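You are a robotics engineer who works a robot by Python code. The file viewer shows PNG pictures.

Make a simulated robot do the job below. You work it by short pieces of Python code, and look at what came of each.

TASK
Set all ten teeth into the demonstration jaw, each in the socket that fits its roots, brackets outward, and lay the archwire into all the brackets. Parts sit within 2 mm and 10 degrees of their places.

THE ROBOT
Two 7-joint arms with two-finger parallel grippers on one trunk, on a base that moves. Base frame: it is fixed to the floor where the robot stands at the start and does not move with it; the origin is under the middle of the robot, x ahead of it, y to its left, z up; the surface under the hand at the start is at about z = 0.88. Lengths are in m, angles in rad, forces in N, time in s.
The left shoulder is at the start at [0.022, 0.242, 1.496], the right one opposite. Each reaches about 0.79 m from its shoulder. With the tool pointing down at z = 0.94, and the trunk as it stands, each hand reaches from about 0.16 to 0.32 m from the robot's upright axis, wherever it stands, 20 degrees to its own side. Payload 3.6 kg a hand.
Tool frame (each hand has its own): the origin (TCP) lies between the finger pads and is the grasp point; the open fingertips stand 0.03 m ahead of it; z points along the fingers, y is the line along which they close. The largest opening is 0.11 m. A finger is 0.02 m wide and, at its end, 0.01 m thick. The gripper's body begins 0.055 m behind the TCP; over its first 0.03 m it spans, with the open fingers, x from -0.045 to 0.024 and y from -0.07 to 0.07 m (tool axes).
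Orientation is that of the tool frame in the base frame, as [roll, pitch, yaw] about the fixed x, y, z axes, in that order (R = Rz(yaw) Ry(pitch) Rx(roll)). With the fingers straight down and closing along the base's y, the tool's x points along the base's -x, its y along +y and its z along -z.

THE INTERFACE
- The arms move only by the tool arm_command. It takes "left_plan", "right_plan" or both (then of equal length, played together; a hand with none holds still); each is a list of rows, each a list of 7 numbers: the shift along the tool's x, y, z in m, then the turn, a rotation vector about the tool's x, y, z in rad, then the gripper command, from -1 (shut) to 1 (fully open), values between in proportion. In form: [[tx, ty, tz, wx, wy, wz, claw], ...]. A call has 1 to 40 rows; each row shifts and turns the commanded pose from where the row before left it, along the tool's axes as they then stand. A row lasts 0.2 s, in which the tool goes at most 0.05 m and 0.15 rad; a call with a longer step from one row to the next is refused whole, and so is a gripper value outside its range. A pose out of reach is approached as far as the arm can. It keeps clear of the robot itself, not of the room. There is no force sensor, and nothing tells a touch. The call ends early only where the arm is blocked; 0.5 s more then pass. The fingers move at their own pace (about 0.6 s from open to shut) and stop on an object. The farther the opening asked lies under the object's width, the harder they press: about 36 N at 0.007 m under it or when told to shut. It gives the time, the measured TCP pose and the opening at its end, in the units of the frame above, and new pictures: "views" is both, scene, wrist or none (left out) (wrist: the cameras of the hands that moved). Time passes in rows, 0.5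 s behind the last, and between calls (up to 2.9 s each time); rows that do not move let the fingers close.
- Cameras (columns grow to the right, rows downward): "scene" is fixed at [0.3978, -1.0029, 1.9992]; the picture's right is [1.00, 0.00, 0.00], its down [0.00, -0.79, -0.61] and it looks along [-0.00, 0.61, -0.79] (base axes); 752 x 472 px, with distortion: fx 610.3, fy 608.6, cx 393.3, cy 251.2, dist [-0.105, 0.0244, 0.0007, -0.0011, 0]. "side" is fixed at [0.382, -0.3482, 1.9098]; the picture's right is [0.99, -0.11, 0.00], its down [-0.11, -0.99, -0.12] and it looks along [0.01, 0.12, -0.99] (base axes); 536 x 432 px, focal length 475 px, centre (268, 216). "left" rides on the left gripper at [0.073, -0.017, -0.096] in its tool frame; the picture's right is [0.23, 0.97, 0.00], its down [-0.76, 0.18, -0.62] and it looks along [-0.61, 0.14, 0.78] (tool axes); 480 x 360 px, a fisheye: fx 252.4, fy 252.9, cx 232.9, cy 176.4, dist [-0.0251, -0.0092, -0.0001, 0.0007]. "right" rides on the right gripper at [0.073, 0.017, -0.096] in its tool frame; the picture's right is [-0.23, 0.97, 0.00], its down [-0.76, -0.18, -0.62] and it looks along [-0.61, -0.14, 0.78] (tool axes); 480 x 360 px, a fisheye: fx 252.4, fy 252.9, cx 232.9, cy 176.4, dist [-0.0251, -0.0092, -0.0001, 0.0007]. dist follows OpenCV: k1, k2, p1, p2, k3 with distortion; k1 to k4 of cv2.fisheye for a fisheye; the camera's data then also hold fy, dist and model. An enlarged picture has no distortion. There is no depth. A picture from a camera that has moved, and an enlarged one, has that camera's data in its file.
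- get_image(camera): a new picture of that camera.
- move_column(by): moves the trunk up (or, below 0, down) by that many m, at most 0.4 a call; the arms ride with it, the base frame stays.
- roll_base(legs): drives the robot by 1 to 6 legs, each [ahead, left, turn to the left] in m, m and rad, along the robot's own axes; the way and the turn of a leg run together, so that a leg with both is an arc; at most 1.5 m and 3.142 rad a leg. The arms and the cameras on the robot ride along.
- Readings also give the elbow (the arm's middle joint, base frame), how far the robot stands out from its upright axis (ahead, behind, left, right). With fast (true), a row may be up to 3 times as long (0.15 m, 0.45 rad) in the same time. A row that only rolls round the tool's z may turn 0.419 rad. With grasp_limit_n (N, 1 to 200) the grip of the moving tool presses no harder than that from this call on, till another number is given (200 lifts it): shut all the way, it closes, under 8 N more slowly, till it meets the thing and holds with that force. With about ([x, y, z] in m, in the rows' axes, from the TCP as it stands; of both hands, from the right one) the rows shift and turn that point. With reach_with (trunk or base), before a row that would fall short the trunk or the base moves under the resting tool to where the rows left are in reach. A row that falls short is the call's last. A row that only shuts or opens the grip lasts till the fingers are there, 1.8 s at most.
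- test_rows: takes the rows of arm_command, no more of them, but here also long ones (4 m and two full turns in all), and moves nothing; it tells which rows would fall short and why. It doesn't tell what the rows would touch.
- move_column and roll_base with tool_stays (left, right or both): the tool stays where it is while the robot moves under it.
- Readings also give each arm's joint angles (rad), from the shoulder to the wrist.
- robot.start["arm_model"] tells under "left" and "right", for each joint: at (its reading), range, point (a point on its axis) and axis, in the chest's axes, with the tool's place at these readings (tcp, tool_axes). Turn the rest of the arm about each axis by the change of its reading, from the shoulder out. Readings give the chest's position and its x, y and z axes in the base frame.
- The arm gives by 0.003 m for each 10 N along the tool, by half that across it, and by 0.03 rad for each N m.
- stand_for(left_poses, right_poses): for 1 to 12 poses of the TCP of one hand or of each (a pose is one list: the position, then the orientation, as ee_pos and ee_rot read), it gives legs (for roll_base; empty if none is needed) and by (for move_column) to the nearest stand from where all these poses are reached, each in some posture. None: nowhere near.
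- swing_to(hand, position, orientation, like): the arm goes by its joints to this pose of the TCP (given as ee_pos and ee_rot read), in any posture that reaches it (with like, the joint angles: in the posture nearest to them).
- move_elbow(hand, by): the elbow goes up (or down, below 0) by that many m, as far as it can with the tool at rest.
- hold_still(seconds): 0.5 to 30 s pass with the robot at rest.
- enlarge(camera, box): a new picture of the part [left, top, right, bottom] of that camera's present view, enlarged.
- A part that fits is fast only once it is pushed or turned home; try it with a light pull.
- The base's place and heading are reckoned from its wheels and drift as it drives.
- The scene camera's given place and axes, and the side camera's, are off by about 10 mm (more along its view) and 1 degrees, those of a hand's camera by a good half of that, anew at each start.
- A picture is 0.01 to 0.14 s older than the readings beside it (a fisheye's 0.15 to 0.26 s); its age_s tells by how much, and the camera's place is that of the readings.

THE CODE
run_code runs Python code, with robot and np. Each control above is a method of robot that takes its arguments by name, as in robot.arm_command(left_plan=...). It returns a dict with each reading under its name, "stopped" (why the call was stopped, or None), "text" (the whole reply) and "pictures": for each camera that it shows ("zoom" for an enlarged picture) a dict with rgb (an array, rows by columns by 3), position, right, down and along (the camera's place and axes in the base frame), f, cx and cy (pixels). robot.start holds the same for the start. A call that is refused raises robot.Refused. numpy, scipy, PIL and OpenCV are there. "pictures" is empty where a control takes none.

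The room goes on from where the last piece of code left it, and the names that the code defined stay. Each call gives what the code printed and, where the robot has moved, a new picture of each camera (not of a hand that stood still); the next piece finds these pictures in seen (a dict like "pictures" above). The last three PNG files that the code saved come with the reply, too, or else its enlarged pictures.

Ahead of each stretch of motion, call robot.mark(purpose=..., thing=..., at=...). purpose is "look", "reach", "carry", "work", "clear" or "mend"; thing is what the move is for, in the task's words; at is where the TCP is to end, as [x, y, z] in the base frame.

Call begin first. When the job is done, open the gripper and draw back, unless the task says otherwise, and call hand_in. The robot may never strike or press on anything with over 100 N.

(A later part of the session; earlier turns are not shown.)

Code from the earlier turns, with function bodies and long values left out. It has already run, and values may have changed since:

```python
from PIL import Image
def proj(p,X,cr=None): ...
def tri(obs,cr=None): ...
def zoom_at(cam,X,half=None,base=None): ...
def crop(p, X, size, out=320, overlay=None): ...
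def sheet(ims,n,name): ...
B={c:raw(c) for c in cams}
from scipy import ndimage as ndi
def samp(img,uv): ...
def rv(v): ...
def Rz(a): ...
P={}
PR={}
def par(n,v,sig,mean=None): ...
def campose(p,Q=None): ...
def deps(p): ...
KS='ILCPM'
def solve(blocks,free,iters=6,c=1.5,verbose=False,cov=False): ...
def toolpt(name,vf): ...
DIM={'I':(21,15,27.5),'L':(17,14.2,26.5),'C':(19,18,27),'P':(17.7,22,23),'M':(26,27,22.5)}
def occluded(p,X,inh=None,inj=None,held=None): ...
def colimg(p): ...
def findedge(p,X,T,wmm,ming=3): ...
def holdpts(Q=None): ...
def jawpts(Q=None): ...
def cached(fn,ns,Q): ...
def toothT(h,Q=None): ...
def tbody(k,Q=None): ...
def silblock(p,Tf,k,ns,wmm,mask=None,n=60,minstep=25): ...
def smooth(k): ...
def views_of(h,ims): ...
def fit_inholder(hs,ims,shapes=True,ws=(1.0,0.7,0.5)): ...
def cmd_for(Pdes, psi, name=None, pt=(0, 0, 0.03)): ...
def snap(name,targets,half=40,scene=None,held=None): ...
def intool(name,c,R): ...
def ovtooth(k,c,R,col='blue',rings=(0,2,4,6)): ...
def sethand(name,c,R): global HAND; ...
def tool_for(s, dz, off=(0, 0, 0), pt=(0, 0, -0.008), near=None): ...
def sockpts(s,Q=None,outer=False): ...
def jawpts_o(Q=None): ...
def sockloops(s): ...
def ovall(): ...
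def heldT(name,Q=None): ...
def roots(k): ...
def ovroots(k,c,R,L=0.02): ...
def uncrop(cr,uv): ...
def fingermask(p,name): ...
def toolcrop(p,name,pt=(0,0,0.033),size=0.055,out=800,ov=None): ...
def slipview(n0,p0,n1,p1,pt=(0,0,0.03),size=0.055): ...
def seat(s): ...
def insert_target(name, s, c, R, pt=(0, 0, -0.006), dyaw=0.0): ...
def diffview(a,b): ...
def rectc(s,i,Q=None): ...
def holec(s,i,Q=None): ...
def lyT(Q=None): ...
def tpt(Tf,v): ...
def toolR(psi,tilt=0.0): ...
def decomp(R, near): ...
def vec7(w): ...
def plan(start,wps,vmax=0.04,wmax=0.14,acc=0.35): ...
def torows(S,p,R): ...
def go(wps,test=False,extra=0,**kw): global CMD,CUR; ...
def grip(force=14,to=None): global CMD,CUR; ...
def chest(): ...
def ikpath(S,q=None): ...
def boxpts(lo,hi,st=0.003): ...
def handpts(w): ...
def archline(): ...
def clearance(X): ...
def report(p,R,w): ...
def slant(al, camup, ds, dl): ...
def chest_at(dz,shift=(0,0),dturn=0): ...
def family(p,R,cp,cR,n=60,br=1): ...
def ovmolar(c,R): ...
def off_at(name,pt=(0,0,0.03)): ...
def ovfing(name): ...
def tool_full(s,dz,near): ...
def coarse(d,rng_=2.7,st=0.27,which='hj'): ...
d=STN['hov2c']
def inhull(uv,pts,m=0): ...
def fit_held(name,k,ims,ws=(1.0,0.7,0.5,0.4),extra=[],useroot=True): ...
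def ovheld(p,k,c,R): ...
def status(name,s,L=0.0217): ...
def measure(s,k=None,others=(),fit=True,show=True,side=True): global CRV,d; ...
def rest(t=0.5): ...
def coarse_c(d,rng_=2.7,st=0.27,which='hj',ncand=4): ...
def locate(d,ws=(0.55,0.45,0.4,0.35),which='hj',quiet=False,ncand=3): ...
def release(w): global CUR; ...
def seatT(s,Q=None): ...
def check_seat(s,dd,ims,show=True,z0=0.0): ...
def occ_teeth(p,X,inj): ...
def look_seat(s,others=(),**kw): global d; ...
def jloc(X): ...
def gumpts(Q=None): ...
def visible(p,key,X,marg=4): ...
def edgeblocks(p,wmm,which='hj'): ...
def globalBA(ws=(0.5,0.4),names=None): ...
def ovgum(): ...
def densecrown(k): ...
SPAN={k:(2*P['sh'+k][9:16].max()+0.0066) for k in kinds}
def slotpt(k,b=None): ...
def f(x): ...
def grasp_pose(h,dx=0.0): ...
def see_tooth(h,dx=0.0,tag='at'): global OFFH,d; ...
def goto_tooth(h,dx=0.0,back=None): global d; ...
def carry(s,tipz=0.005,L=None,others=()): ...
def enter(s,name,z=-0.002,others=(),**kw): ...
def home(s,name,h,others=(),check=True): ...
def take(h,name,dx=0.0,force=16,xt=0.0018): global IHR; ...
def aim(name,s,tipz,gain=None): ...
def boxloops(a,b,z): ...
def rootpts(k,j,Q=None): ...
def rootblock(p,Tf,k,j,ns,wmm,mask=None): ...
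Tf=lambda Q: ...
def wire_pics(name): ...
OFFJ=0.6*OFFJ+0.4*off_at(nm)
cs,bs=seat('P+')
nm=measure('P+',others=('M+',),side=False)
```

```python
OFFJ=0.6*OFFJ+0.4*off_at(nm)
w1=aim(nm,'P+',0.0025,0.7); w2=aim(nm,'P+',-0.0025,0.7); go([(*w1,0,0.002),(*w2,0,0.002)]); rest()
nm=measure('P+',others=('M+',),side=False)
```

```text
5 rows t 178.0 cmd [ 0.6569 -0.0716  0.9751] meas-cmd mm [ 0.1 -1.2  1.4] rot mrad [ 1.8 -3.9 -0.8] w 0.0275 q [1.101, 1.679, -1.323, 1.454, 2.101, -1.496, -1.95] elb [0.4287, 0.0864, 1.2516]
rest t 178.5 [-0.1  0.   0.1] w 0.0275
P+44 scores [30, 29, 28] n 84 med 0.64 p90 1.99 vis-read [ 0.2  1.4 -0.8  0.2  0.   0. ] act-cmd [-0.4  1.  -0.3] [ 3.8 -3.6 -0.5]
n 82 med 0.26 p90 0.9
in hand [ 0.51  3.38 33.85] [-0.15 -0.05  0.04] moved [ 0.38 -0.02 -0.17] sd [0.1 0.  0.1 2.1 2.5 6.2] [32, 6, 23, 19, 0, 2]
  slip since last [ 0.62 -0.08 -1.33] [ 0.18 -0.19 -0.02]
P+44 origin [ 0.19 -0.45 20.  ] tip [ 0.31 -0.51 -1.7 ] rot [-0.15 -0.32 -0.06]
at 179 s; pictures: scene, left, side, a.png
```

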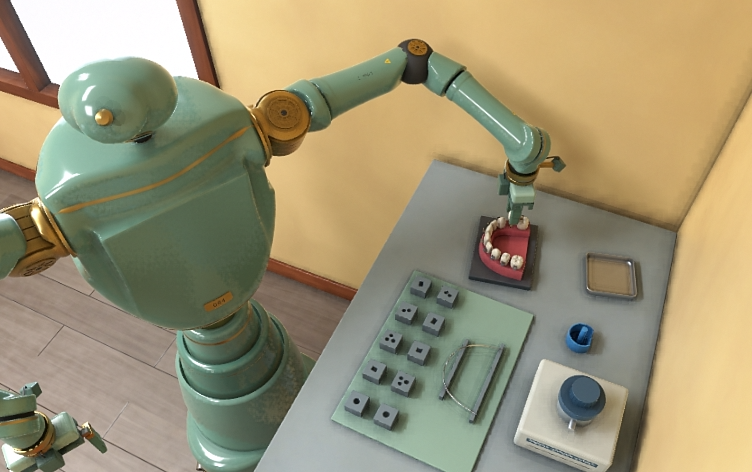

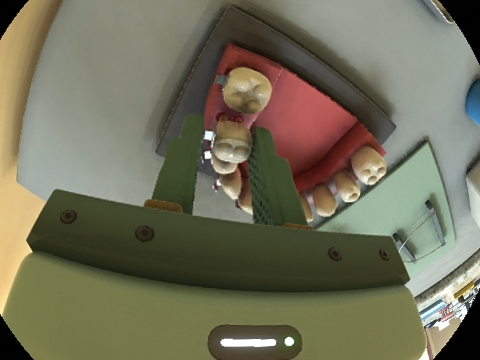

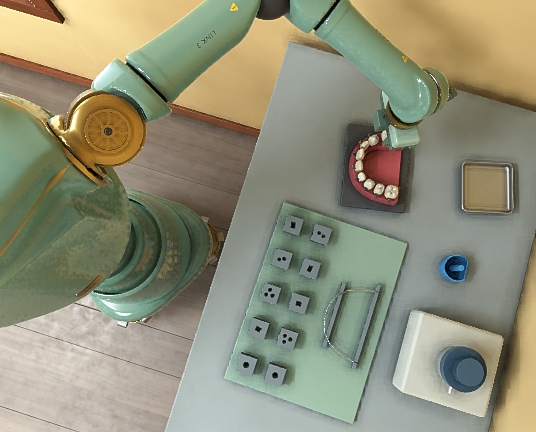

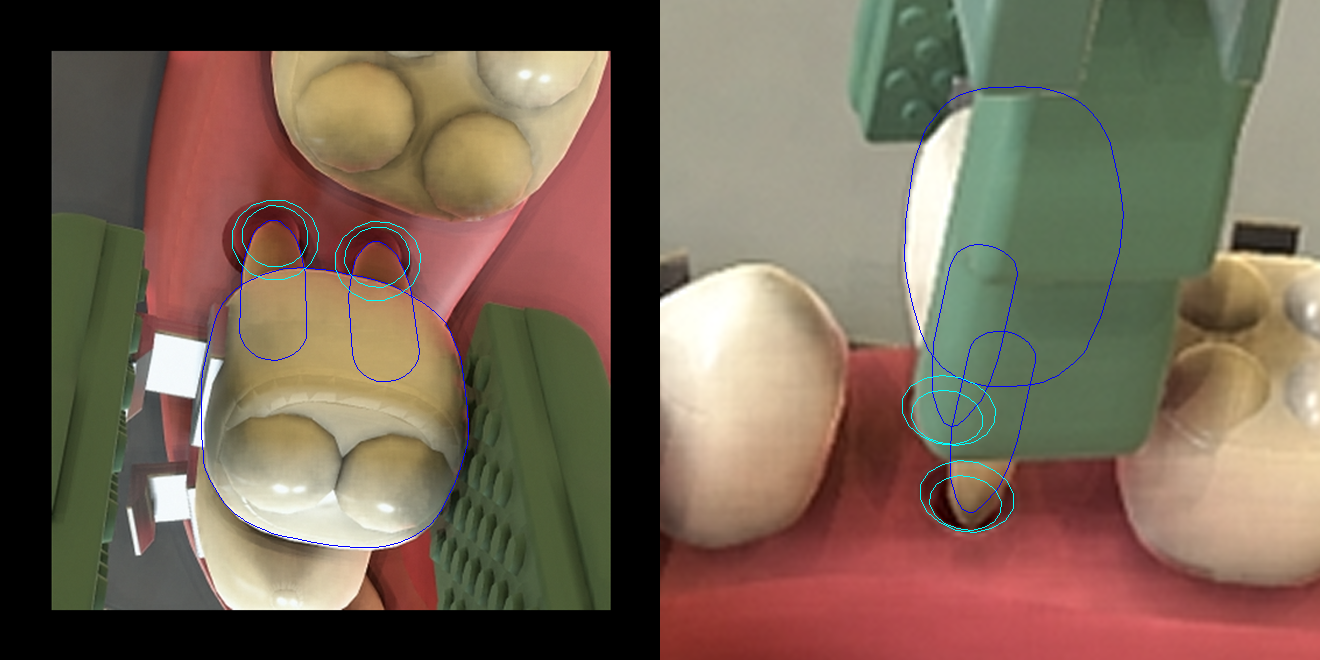

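```python
n='st_'+nm; res=[]
for dxy in [(0,0,0),(0,-1,0),(0,-.5,-.7),(0.5,-.5,0),(-.5,-.5,0),(0,-1,-1),(0,0,-1)]:
    P[n]=PR[n][0].copy(); P[n][:3]+=np.array(dxy)*1e-3
    for wmm in (0.55,0.45,0.4,0.35):
        bl=[b for p in d['z'] if p['f']>450 for b in edgeblocks(p,wmm,'hj')]
        solve(bl,[n],iters=2,c=1.0)
    r=np.concatenate([f(P) for f,_ in bl]); res.append(((1/(1+(r/0.4)**2)).sum(),P[n].copy())); print(dxy,round(res[-1][0]),len(r),((P[n]-PR[n][0])*1e3).round(2))
res.sort(key=lambda a:-a[0]); P[n]=res[0][1]
P['ih']=PR['ih'][0]+np.r_[np.array([-0.24,0.07,1.16])*1e-3,np.radians([-0.33,0.14,0.06])]
ims=[d['z'][-1],d['scene']]; fit_held(nm,'P',ims); c,R=status(nm,'P+'); sk=[(l,'cyan') for l in sockloops('P+')]
sheet([crop(p,c-[0,0,0.01],0.045,800,ovheld(p,'P',c,R)+sk) for p in ims],2,'a.png')
```

```text
(0, 0, 0) 28 80 [-0.17  0.08 -0.97  0.07  0.07  0.52]
(0, -1, 0) 15 50 [ 0.23 -0.74  0.36 -0.   -0.01 -0.13]
(0, -0.5, -0.7) 23 74 [ 0.21 -0.16 -0.55  0.04  0.04  0.17]
(0.5, -0.5, 0) 22 81 [ 0.63 -0.28 -0.1   0.    0.04 -0.32]
(-0.5, -0.5, 0) 27 74 [-0.58 -0.29 -0.79 -0.04  0.1  -0.19]
(0, -1, -1) 23 84 [ 0.84 -0.38  0.27 -0.07  0.08 -0.42]
(0, 0, -1) 76 110 [ 0.57  0.48 -0.43  0.04  0.02  0.1 ]
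n 81 med 0.25 p90 0.72
in hand [ 0.1   3.49 34.73] [-0.15 -0.01  0.08] moved [-0.03  0.09  0.71] sd [0.1 0.  0.1 2.8 2.5 6.5] [27, 10, 23, 18, 0, 3]
P+44 origin [-0.86 -0.4  19.44] tip [-0.74 -0.47 -2.26] rot [-0.2  -0.32 -0.11]
at 179 s; pictures: a.png
```

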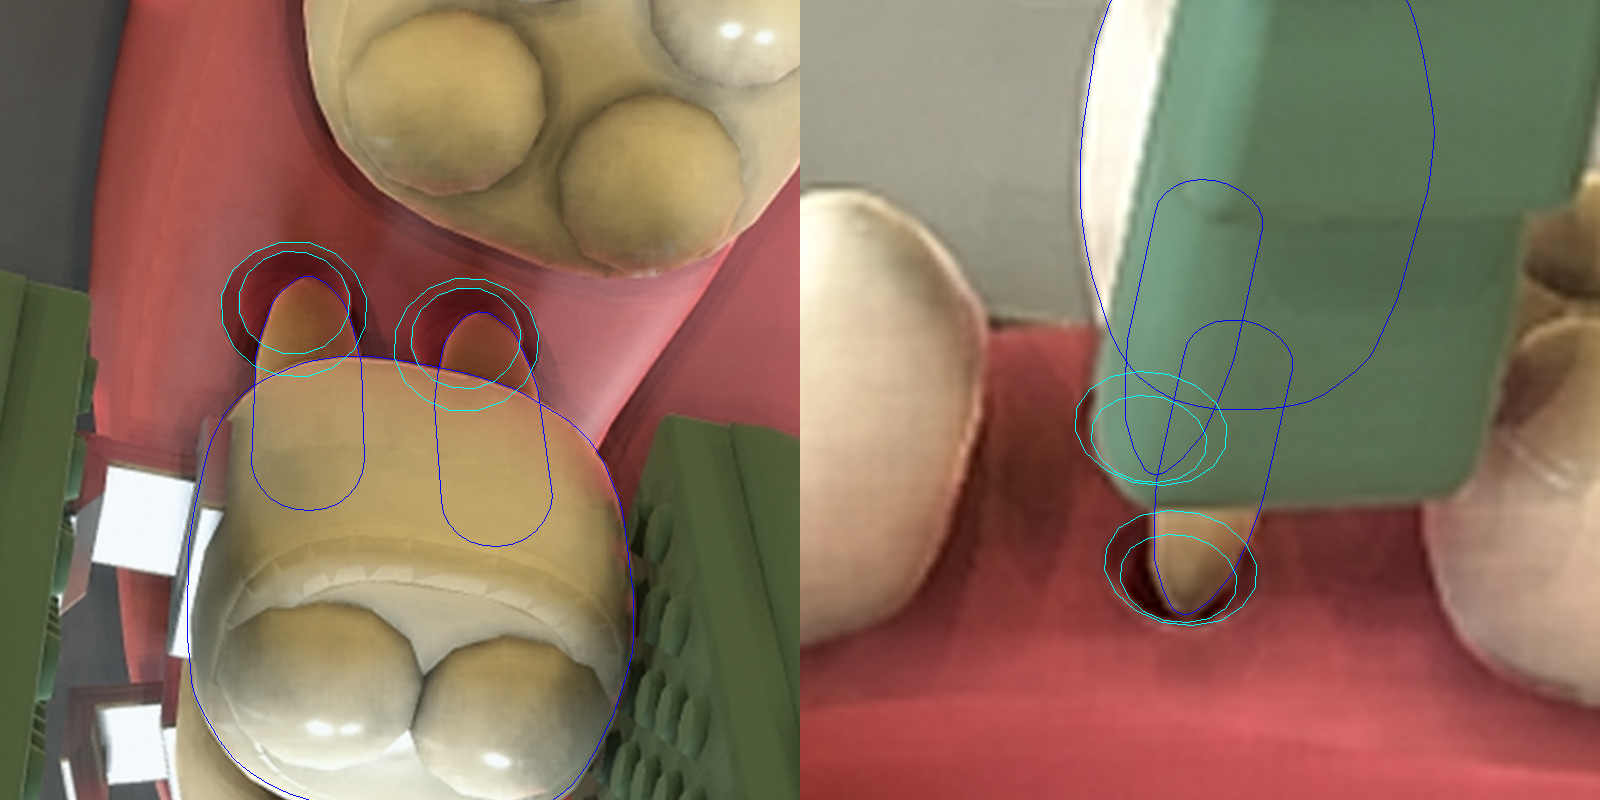

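```python
w1=aim(nm,'P+',-0.004,0.7); w2=aim(nm,'P+',-0.008,0.7); go([(*w1,0,0.0017),(*w2,0,0.002)]); rest()
nm=measure('P+',others=('M+',),side=False)
```

```text
4 rows t 180.1 cmd [ 0.6566 -0.0711  0.9694] meas-cmd mm [ 1.1  0.8 -0.6] rot mrad [ 3.7 -1.8 -0.8] w 0.0275 q [1.093, 1.674, -1.335, 1.445, 2.096, -1.471, -1.963] elb [0.4264, 0.0828, 1.2495]
rest t 180.6 [0. 0. 0.] w 0.0275
P+45 scores [58, 26, 25] n 90 med 0.24 p90 1.27 vis-read [ 0.3  0.1 -0.2  0.1  0.  -0. ] act-cmd [ 0.5  0.7 -1.1] [ 3.5 -2.1 -0.8]
n 72 med 0.51 p90 1.37
in hand [-0.05  3.4  34.75] [-0.51 -1.72 -0.58] moved [-0.18  0.    0.73] sd [0.1 0.  0.1 2.9 2.8 7. ] [33, 10, 18, 10, 0, 1]
  slip since last [-0.15 -0.09  0.02] [-0.36 -1.71 -0.66]
P+45 origin [ 0.32 -0.34 12.59] tip [ 0.3   0.27 -9.1 ] rot [1.61 0.04 0.54]
at 181 s; pictures: scene, left, side, a.png
```

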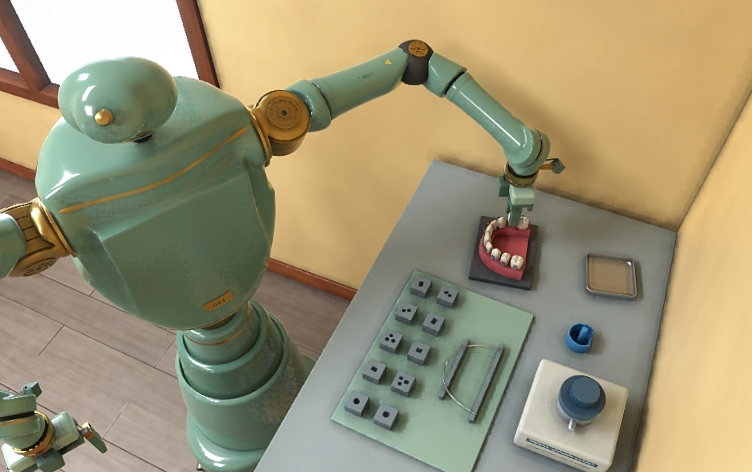

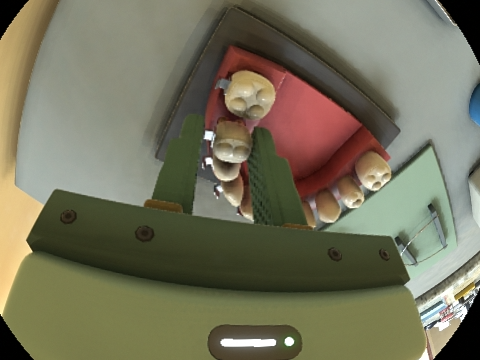

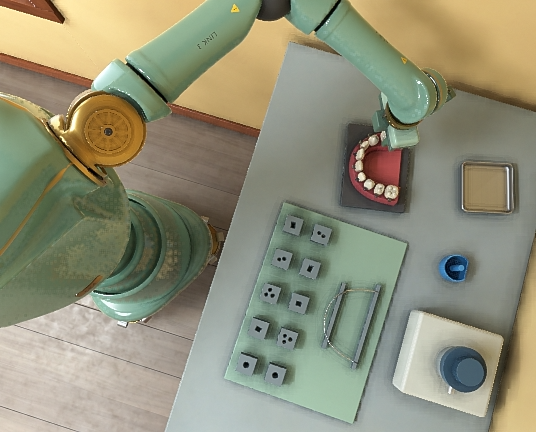

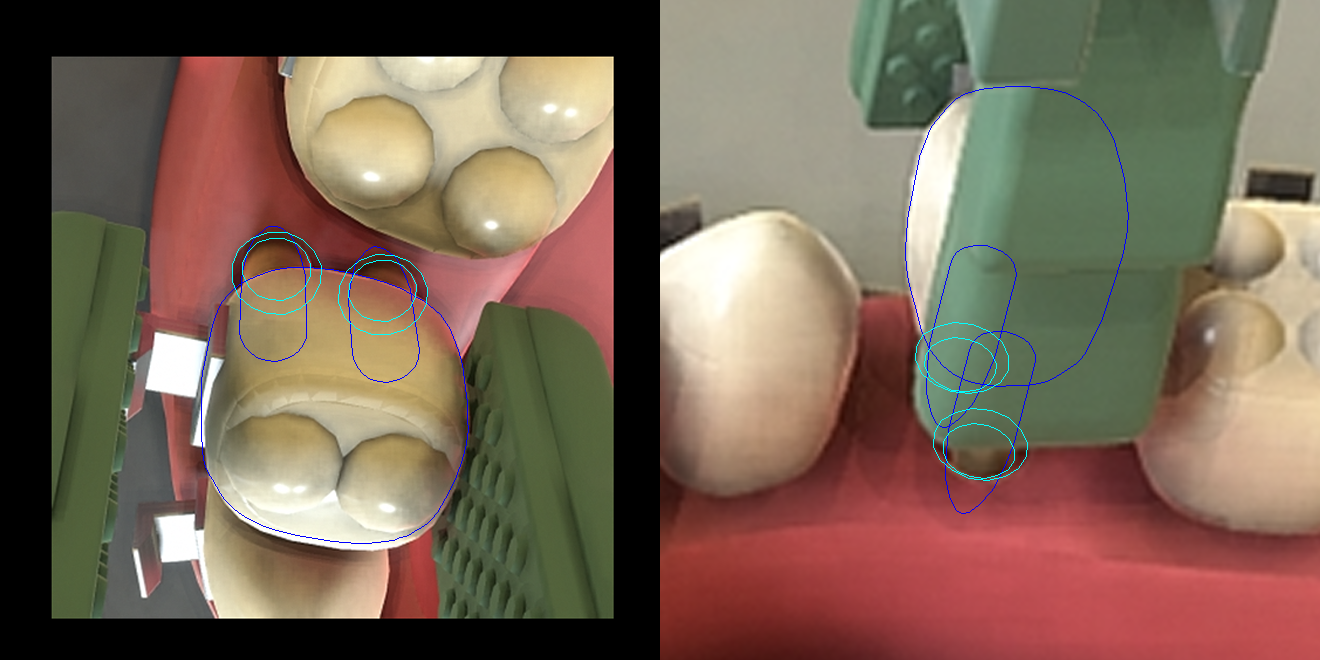

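```python
P['ih']=PR['ih'][0]+np.r_[np.array([-0.1,0.08,0.8])*1e-3,np.radians([-0.2,0.05,0.06])]; status(nm,'P+')
home('P+',nm,1,others=('M+',))
```

```text
P+45 origin [ 0.24 -0.42 12.52] tip [ 0.34 -0.49 -9.18] rot [-0.17 -0.26 -0.1 ]
5 rows t 182.0 cmd [ 0.6564 -0.0712  0.9573] meas-cmd mm [ 1.4 -0.3  0. ] rot mrad [ 3.7 -1.8 -0.8] w 0.0275 q [1.077, 1.66, -1.353, 1.433, 2.082, -1.431, -1.979] elb [0.4349, 0.0796, 1.2486]
released t 182.8 w 0.0348 None
P+s46 scores [15, 14, 6] n 46 med 0.80 p90 1.72 vis-read [-3.   1.   1.1  0.2 -0.3  0.1] act-cmd [-2.3  0.3  0.4] [ 1.  -1.6 -0.3]
n 26 med 0.53 p90 1.99
SEAT P+ [-0.13  0.24 -0.32] [-0.1  0.1 -1. ] sd [ 0.2  0.1  0.2 11.6 10.6 18.2] [11, 5, 10]
at 183 s; pictures: scene, left, side, a.png
```

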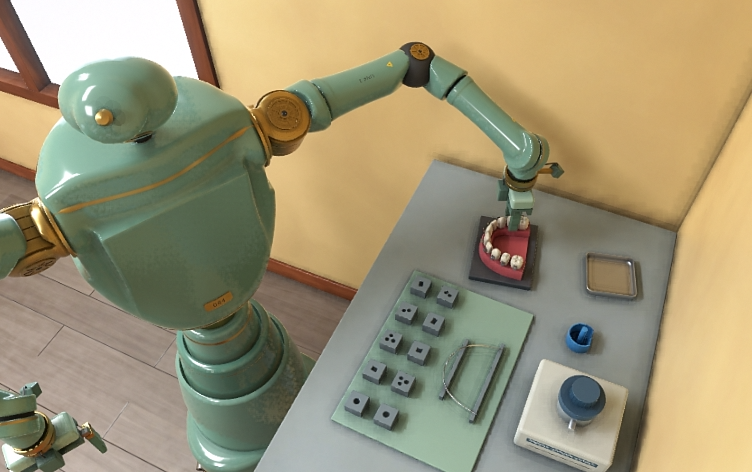

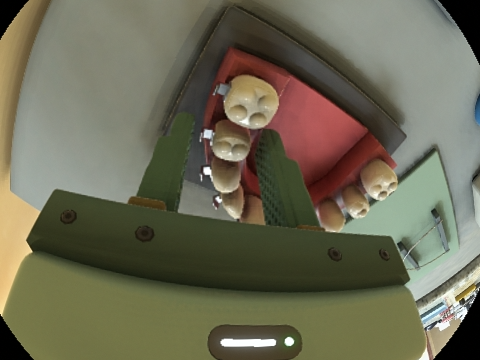

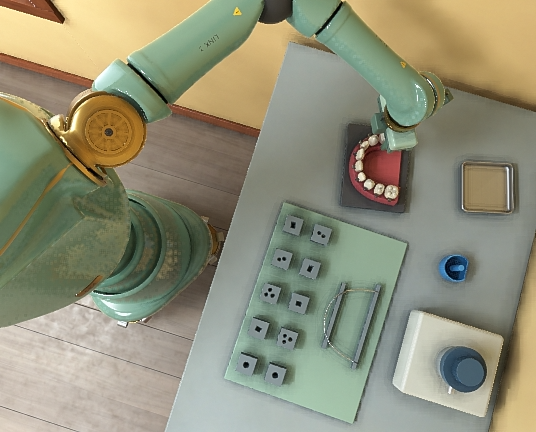

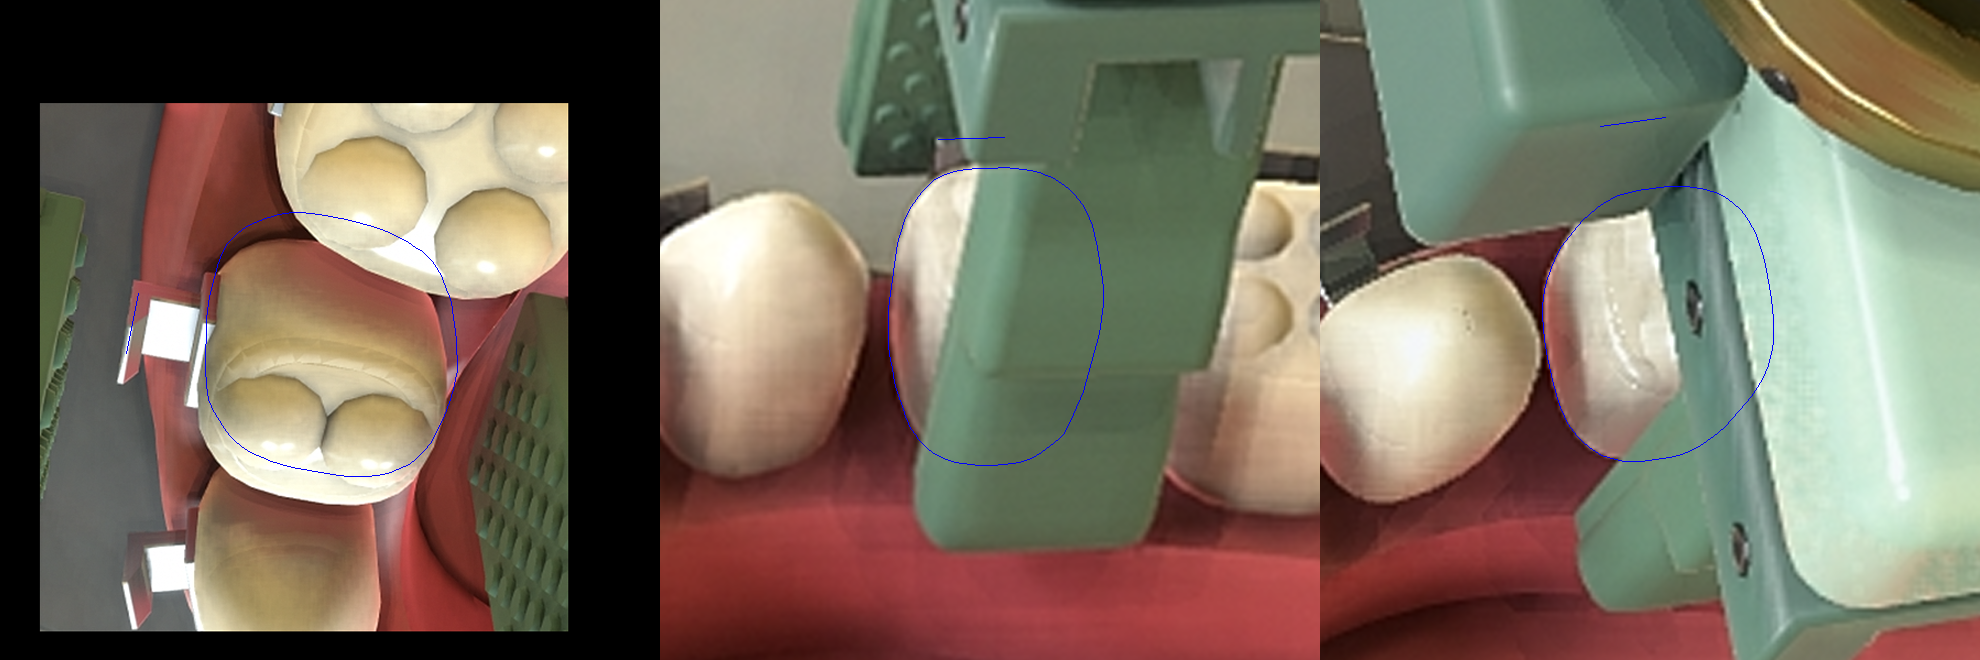

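```python
P['st_P+s46']=PR['st_P+s46'][0].copy()
WPIC=wire_pics('P+s46')
sheet([Image.fromarray(p['rgb']).resize((600,int(600*p['rgb'].shape[0]/p['rgb'].shape[1]))) for p in WPIC[0::2]],3,'a.png')
sheet([Image.fromarray(p['rgb']).resize((660,int(660*p['rgb'].shape[0]/p['rgb'].shape[1]))) for p in WPIC[1::2]],3,'b.png')
```

```text
at 183 s; pictures: a.png, b.png
```

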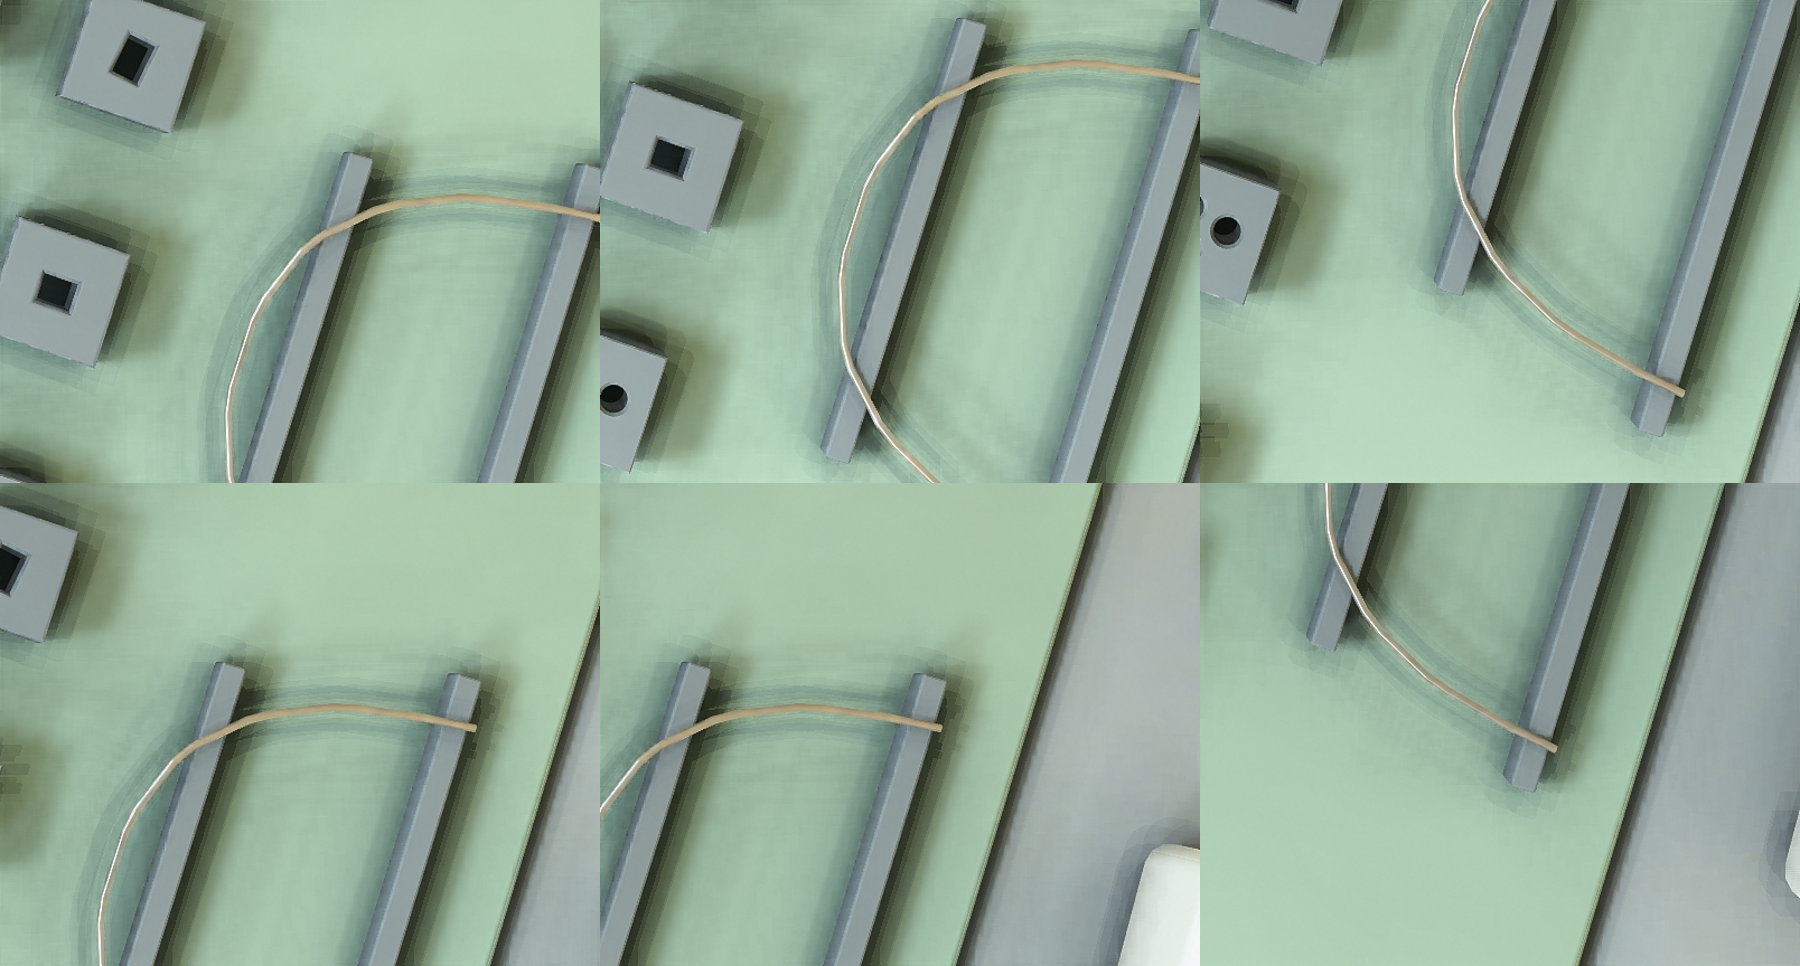

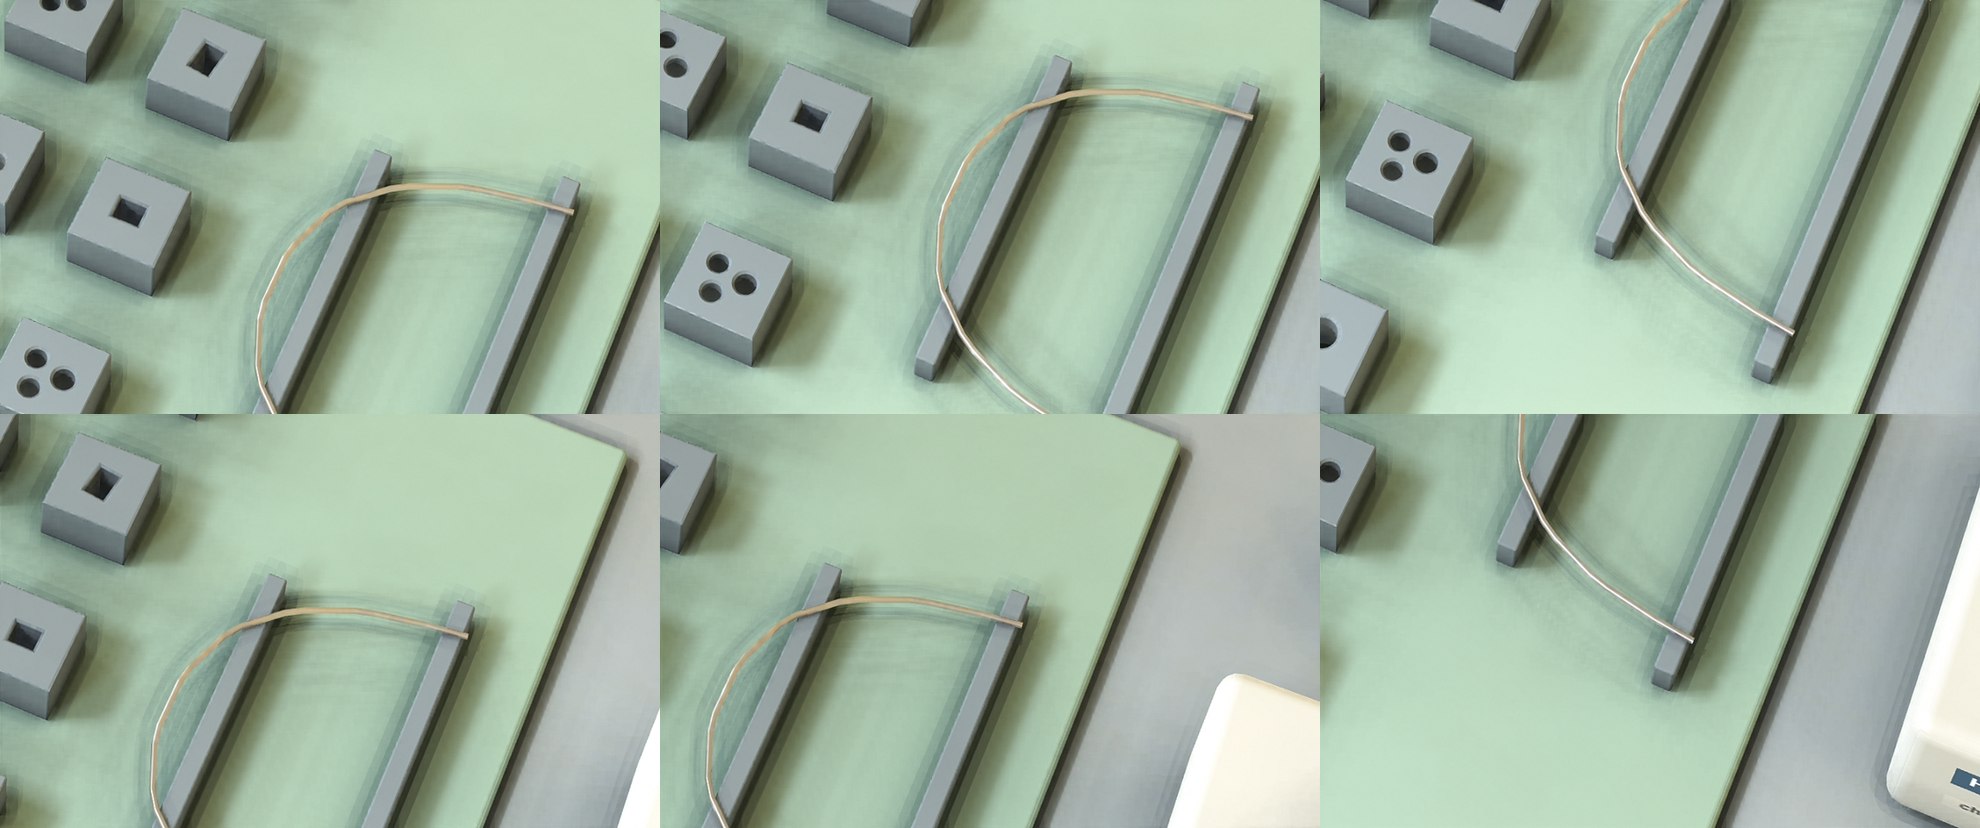

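```python
print(P['jaw'],P['jsh'].reshape(-1,3),DIM)
# ends of the wire, triangulated
sd_,sc_=WPIC[6],WPIC[7]
print([p['rgb'].shape for p in (sd_,sc_)])
a=np.array([476,729-483])*sd_['rgb'].shape[1]/600; b=np.array([468,636-414])*sc_['rgb'].shape[1]/660
print(tri([(sd_,a),(sc_,b)]) if True else '')
```

```text
[ 0.5999 -0.1177  2.919   0.9209] [[ 0.      0.0124  0.1741]
 [-0.0075  0.0337  0.5795]
 [-0.0243  0.0474  0.988 ]
 [-0.046   0.0552  1.2919]
 [-0.072   0.057   1.4488]] {'I': (21, 15, 27.5), 'L': (17, 14.2, 26.5), 'C': (19, 18, 27), 'P': (17.7, 22, 23), 'M': (26, 27, 22.5)}
[(432, 536, 3), (472, 752, 3)]
[ 0.613  -0.3925  0.9054]
at 183 s; pictures: none, as the robot has not moved
```

```python
a=np.array([1556-1200,749-483])*536/600; b=np.array([1693-1320,640-414])*752/660
E2=tri([(WPIC[10],a),(WPIC[11],b)]); E1=np.array([0.613,-0.3925,0.9054]); print(E1,E2,np.linalg.norm(E1-E2))
# wire model in its own frame (= jaw frame when seated): knots at each bracket +-3 mm, plus ends
KN=[];NRM=[]
for k in KS:
    s,b=slotpt(k); t=np.array([-np.sin(b),np.cos(b)]); n_=np.array([np.cos(b),np.sin(b)])
    for u in(-3.5,3.5): KN.append(s+u*t); NRM.append(n_)
KN.append(s+15*t); NRM.append(n_); KN=np.array(KN)*1e-3; NRM=np.array(NRM); TE=t
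print(KS,(KN*1e3).round(1))
par('wsh',np.zeros(11),0.002); par('wend',[0.0],0.005)
def wireknots(Q=None):
    Q=P if Q is None else Q
    K=KN+NRM*Q['wsh'][:,None]; K[-1]+=TE*Q['wend'][0]; K=np.vstack([K[::-1]*[1,-1],K]); return np.c_[K,np.zeros(len(K))]
_K=wireknots(); _S=np.r_[0,np.cumsum(np.linalg.norm(np.diff(_K,axis=0),axis=1))]; _u=np.interp(np.linspace(0,_S[-1],141),_S,np.arange(len(_K)))
def wirepts(Q=None):
    K=wireknots(Q); return np.stack([np.interp(_u,np.arange(len(K)),K[:,j]) for j in range(3)],1)
m=(E1+E2)/2; dirn=np.cross([0,0,1],E1-E2); yaw=np.arctan2(dirn[1],dirn[0]); print(np.degrees(yaw))
o0=m-Rz(yaw)@[KN[-1,0],0,0]
par('w0',[*o0,0,0,yaw],[.01,.01,.005,.003,.003,.1])
def wireT0(Q): q=Q['w0']; return q[:3],Rz(q[5])@rv([q[3],q[4],0])
def wiremeas(p,X,wmm,dia=2.6):
    # centre of a thin rod: best symmetric pair of colour edges across it
    uv=proj(p,X); t=np.gradient(uv,axis=0); t/=np.linalg.norm(t,axis=1,keepdims=True); n=np.stack([t[:,1],-t[:,0]],1)
    o,Rc=campose(p); ppm=p['f']/((X-o)@Rc)[:,2]*1e-3; s=np.arange(-wmm-dia,wmm+dia+.001,0.05)
    pos=uv[:,None]+(s[None,:]*ppm[:,None])[...,None]*n[:,None]; ch=colimg(p)
    rg=np.mean([samp(ch[0],pos+t[:,None]*a*ppm[:,None,None])-samp(ch[1],pos+t[:,None]*a*ppm[:,None,None]) for a in(-.5,0,.5)],0)
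    return uv,n,ppm,s,rg
ims=WPIC
c,R=wireT0(P); X=wirepts()@R.T+c
sheet([crop(p,np.array([0.545,-0.45,0.905]),0.19,900,[(X,'red')]) for p in (WPIC[2],WPIC[3])],2,'a.png')
```

```text
[ 0.613  -0.3925  0.9054] [ 0.5504 -0.5289  0.9054] 0.15010119696014929
ILCPM [[ 10.9  10.8]
 [  9.7  17.7]
 [  2.9  36.3]
 [ -0.9  42.2]
 [-14.8  55.5]
 [-20.7  59.3]
 [-38.8  67.7]
 [-45.5  69.6]
 [-66.5  73.5]
 [-73.4  74.3]
 [-84.9  75.7]]
155.3395003325375
at 183 s; pictures: a.png
```

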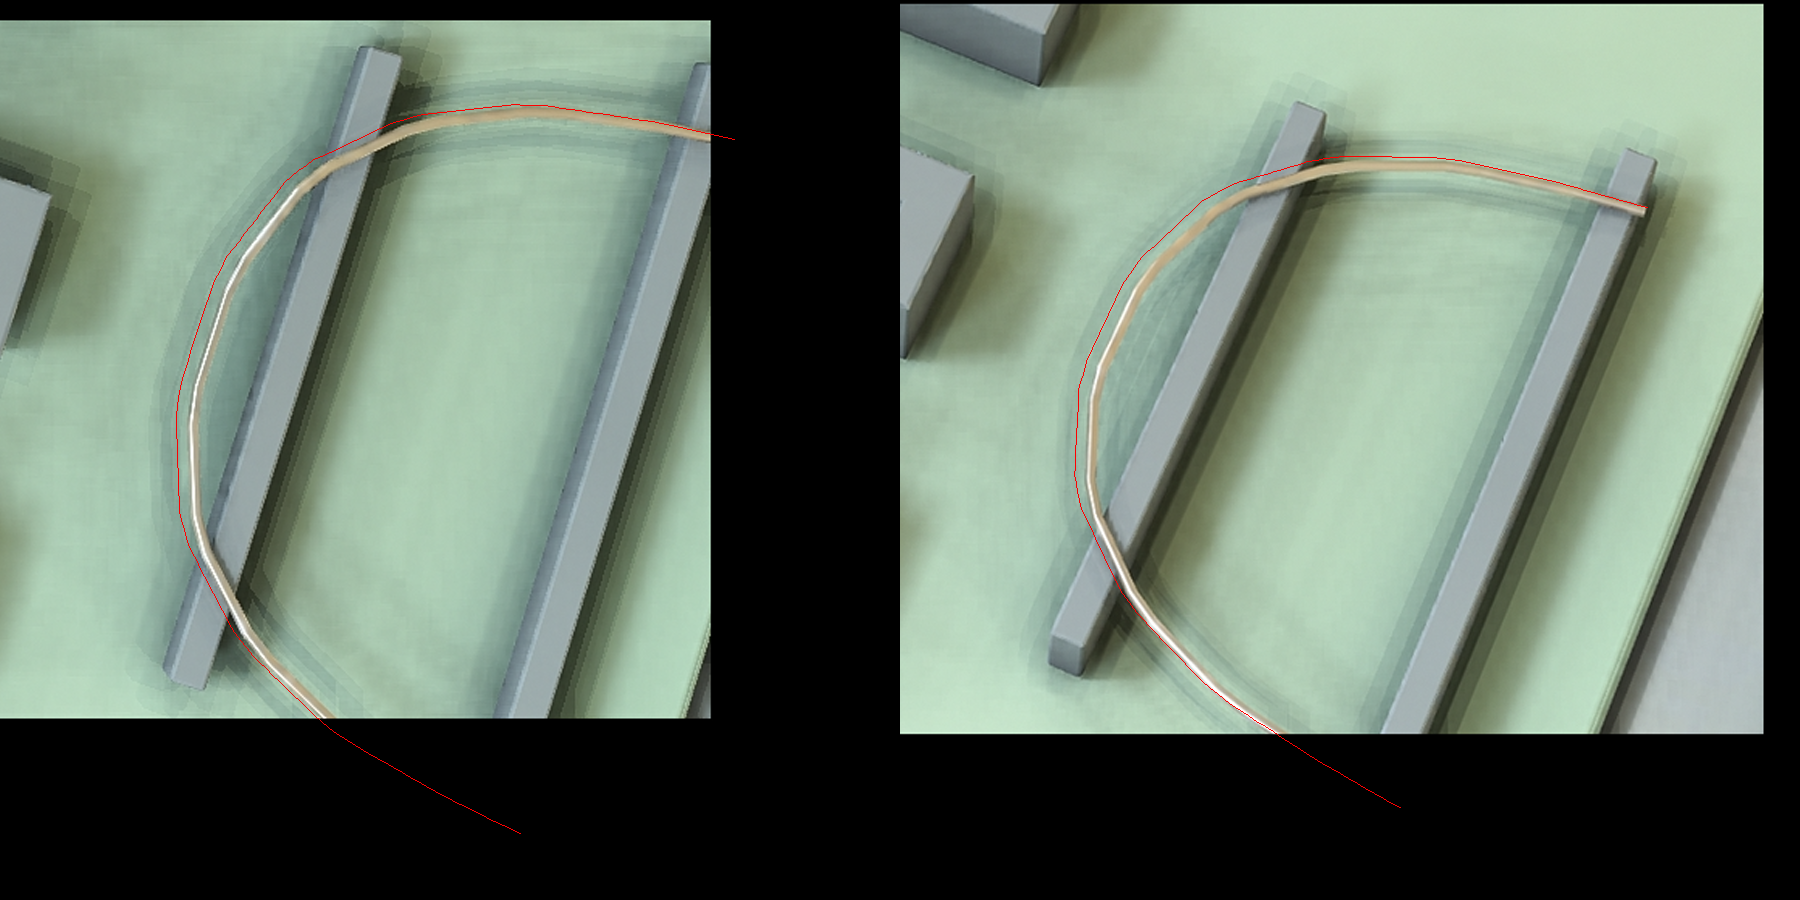

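```python
WD=[]
def wireblock(p,Tf,ns,wmm,dia=2.6,mask=None):
    c,R=Tf(P); X=wirepts()@R.T+c; uv,n,ppm,s,rg=wiremeas(p,X,wmm+0.8,dia); Hh,W=p['rgb'].shape[:2]; m=(wmm+dia+1)*ppm
    idx=[];e=[]
    box=ndi.uniform_filter1d(np.clip(rg,-30,8),int(dia/0.05),axis=1)
    for i in range(2,len(X)-2):
        if not(m[i]<uv[i,0]<W-m[i] and m[i]<uv[i,1]<Hh-m[i]): continue
        ok=np.abs(s)<=wmm; j=np.where(ok)[0][box[i][ok].argmax()]; g=ndi.gaussian_filter1d(rg[i],3,order=1)
        a=np.abs(s-(s[j]-dia/2))<0.7; b=np.abs(s-(s[j]+dia/2))<0.7
        s1=s[a][g[a].argmax()]; s2=s[b][g[b].argmin()]
        if g[a].max()<0.8 or g[b].min()>-0.8: continue
        idx.append(i); e.append(uv[i]+(s1+s2)/2*ppm[i]*n[i]); WD.append(s2-s1)
    idx=np.array(idx,int); e=np.array(e).reshape(-1,2); n=n[idx]; sig=np.maximum(0.7,0.15*ppm[idx])
    def f(Q):
        c,R=Tf(Q); return ((proj(p,wirepts(Q)[idx]@R.T+c,Q)-e)*n).sum(1)/sig
    return f,deps(p)+ns+['wsh','wend']
def endblock(p,uv,i,Tf,ns):
    def f(Q):
        c,R=Tf(Q); return (proj(p,wirepts(Q)[i]@R.T+c,Q)-uv)/0.5
    return f,deps(p)+ns+['wsh','wend']
iE1=0 if np.linalg.norm(X[0]-E1)<0.02 else -1; iE2=-1-iE1
EB=[endblock(WPIC[6],np.array([476,729-483])*536/600,iE1,wireT0,['w0']),endblock(WPIC[7],np.array([468,636-414])*752/660,iE1,wireT0,['w0']),endblock(WPIC[10],np.array([1556-1200,749-483])*536/600,iE2,wireT0,['w0']),endblock(WPIC[11],np.array([1693-1320,640-414])*752/660,iE2,wireT0,['w0'])]
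for wmm,free in((4,['w0','wend']),(2,['w0','wend']),(1.5,['w0','wend','wsh']),(1,['w0','wend','wsh']),(0.8,['w0','wend','wsh'])):
    WD=[]; bl=[wireblock(p,wireT0,['w0'],wmm) for p in WPIC]+EB
    sd=solve(bl,free,iters=3,verbose=True,cov=True)
print(P['w0'][:3],np.degrees(P['w0'][3:]),'wsh',(P['wsh']*1e3).round(2),'end',P['wend']*1e3,'dia',np.percentile(WD,[25,50,75]))
print((wireknots()[11:]*1e3).round(1))
c,R=wireT0(P); X=wirepts()@R.T+c
sheet([crop(p,np.array([0.545,-0.45,0.905]),0.17,900,[(X,'red')]) for p in (WPIC[2],WPIC[3])],2,'a.png')
```

```text
n 839 med 0.39 p90 1.03
n 846 med 0.27 p90 0.76
n 849 med 0.17 p90 0.46
n 852 med 0.18 p90 0.44
n 855 med 0.18 p90 0.44
[ 0.5071 -0.4267  0.905 ] [ -0.0056  -0.2739 155.4922] wsh [-0.66 -0.65 -0.68 -0.61 -0.46 -0.5  -0.41 -0.41 -0.19 -0.19 -0.25] end [-2.941] dia [2.25 2.3  2.4 ]
[[ 10.3  10.7   0. ]
 [  9.1  17.6   0. ]
 [  2.3  36.    0. ]
 [ -1.4  41.9   0. ]
 [-15.1  55.1   0. ]
 [-20.9  58.9   0. ]
 [-38.9  67.3   0. ]
 [-45.6  69.2   0. ]
 [-66.5  73.3   0. ]
 [-73.5  74.1   0. ]
 [-82.   75.1   0. ]]
at 183 s; pictures: a.png
```

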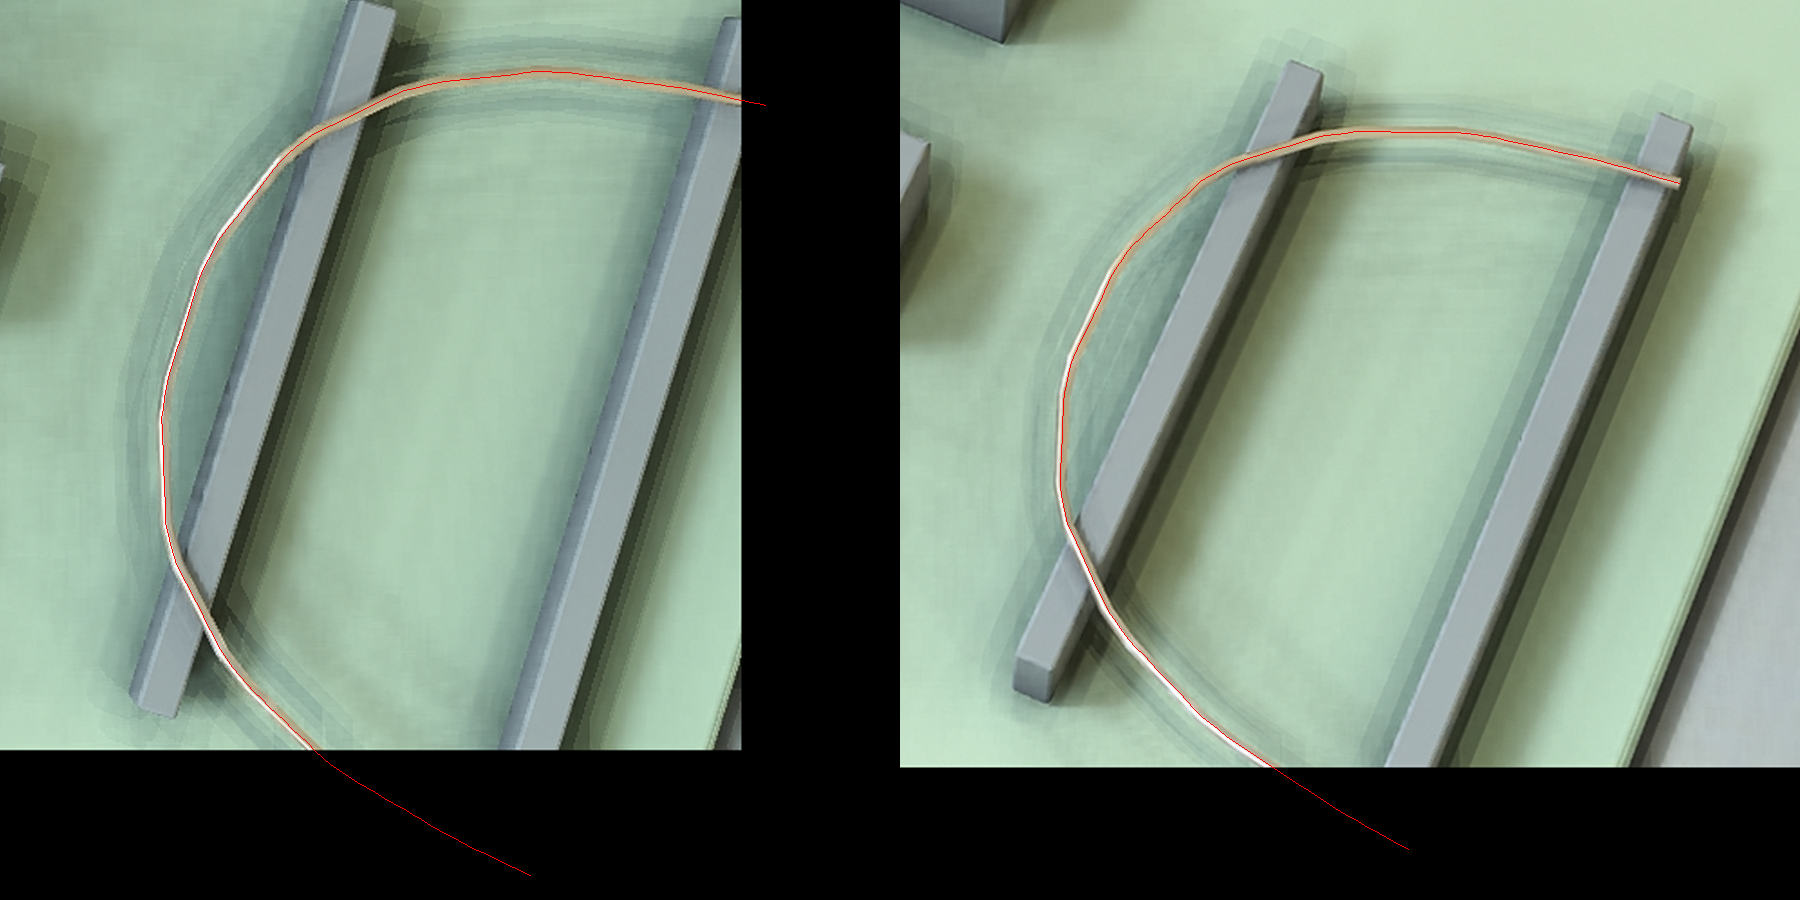

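```python
cs,bs=seat('P+'); X=cs+Rz(bs)@[0.014,0,0.011]
z1=zoom_at('left',X,half=16); z1['st']='P+s46'
cs,bs=seat('C+'); X=cs+Rz(bs)@[0.012,0,0.011]
z2=zoom_at('left',X,half=16); z2['st']='P+s46'
ims=[Image.fromarray(z['rgb']).resize((640,int(640*z['rgb'].shape[0]/z['rgb'].shape[1]))) for z in(z1,z2)]
z3=zoom_at('scene',seat('L-')[0],base=B['scene']); z4=zoom_at('side',seat('C-')[0],base=B['side'])
ims+= [crop(z3,seat(s)[0]+Rz(seat(s)[1])@[0.010,0,0.011],0.03,640) for s in('I-','L-')]+[crop(z4,seat(s)[0]+Rz(seat(s)[1])@[0.012,0,0.011],0.03,640) for s in('I-','P-')]
print([i.size for i in ims]); sheet([i.resize((640,640)) for i in ims],3,'a.png')
X=tbody('I')*1e3
for z in np.unique(X[:,2].round(1)): m=np.abs(X[:,2]-z)<0.06; print(z,X[m,0].min().round(1),X[m,0].max().round(1),X[m,1].max().round(1))
```

```text
[(640, 640), (640, 640), (640, 640), (640, 640), (640, 640), (640, 640)]
0.0 -6.8 6.8 8.5
3.9 -7.4 7.4 9.7
9.2 -7.5 7.5 10.2
14.4 -7.3 7.3 10.5
18.8 -6.3 6.3 10.3
22.8 -4.9 4.9 10.4
26.2 -3.1 3.1 10.0
at 183 s; pictures: a.png
```

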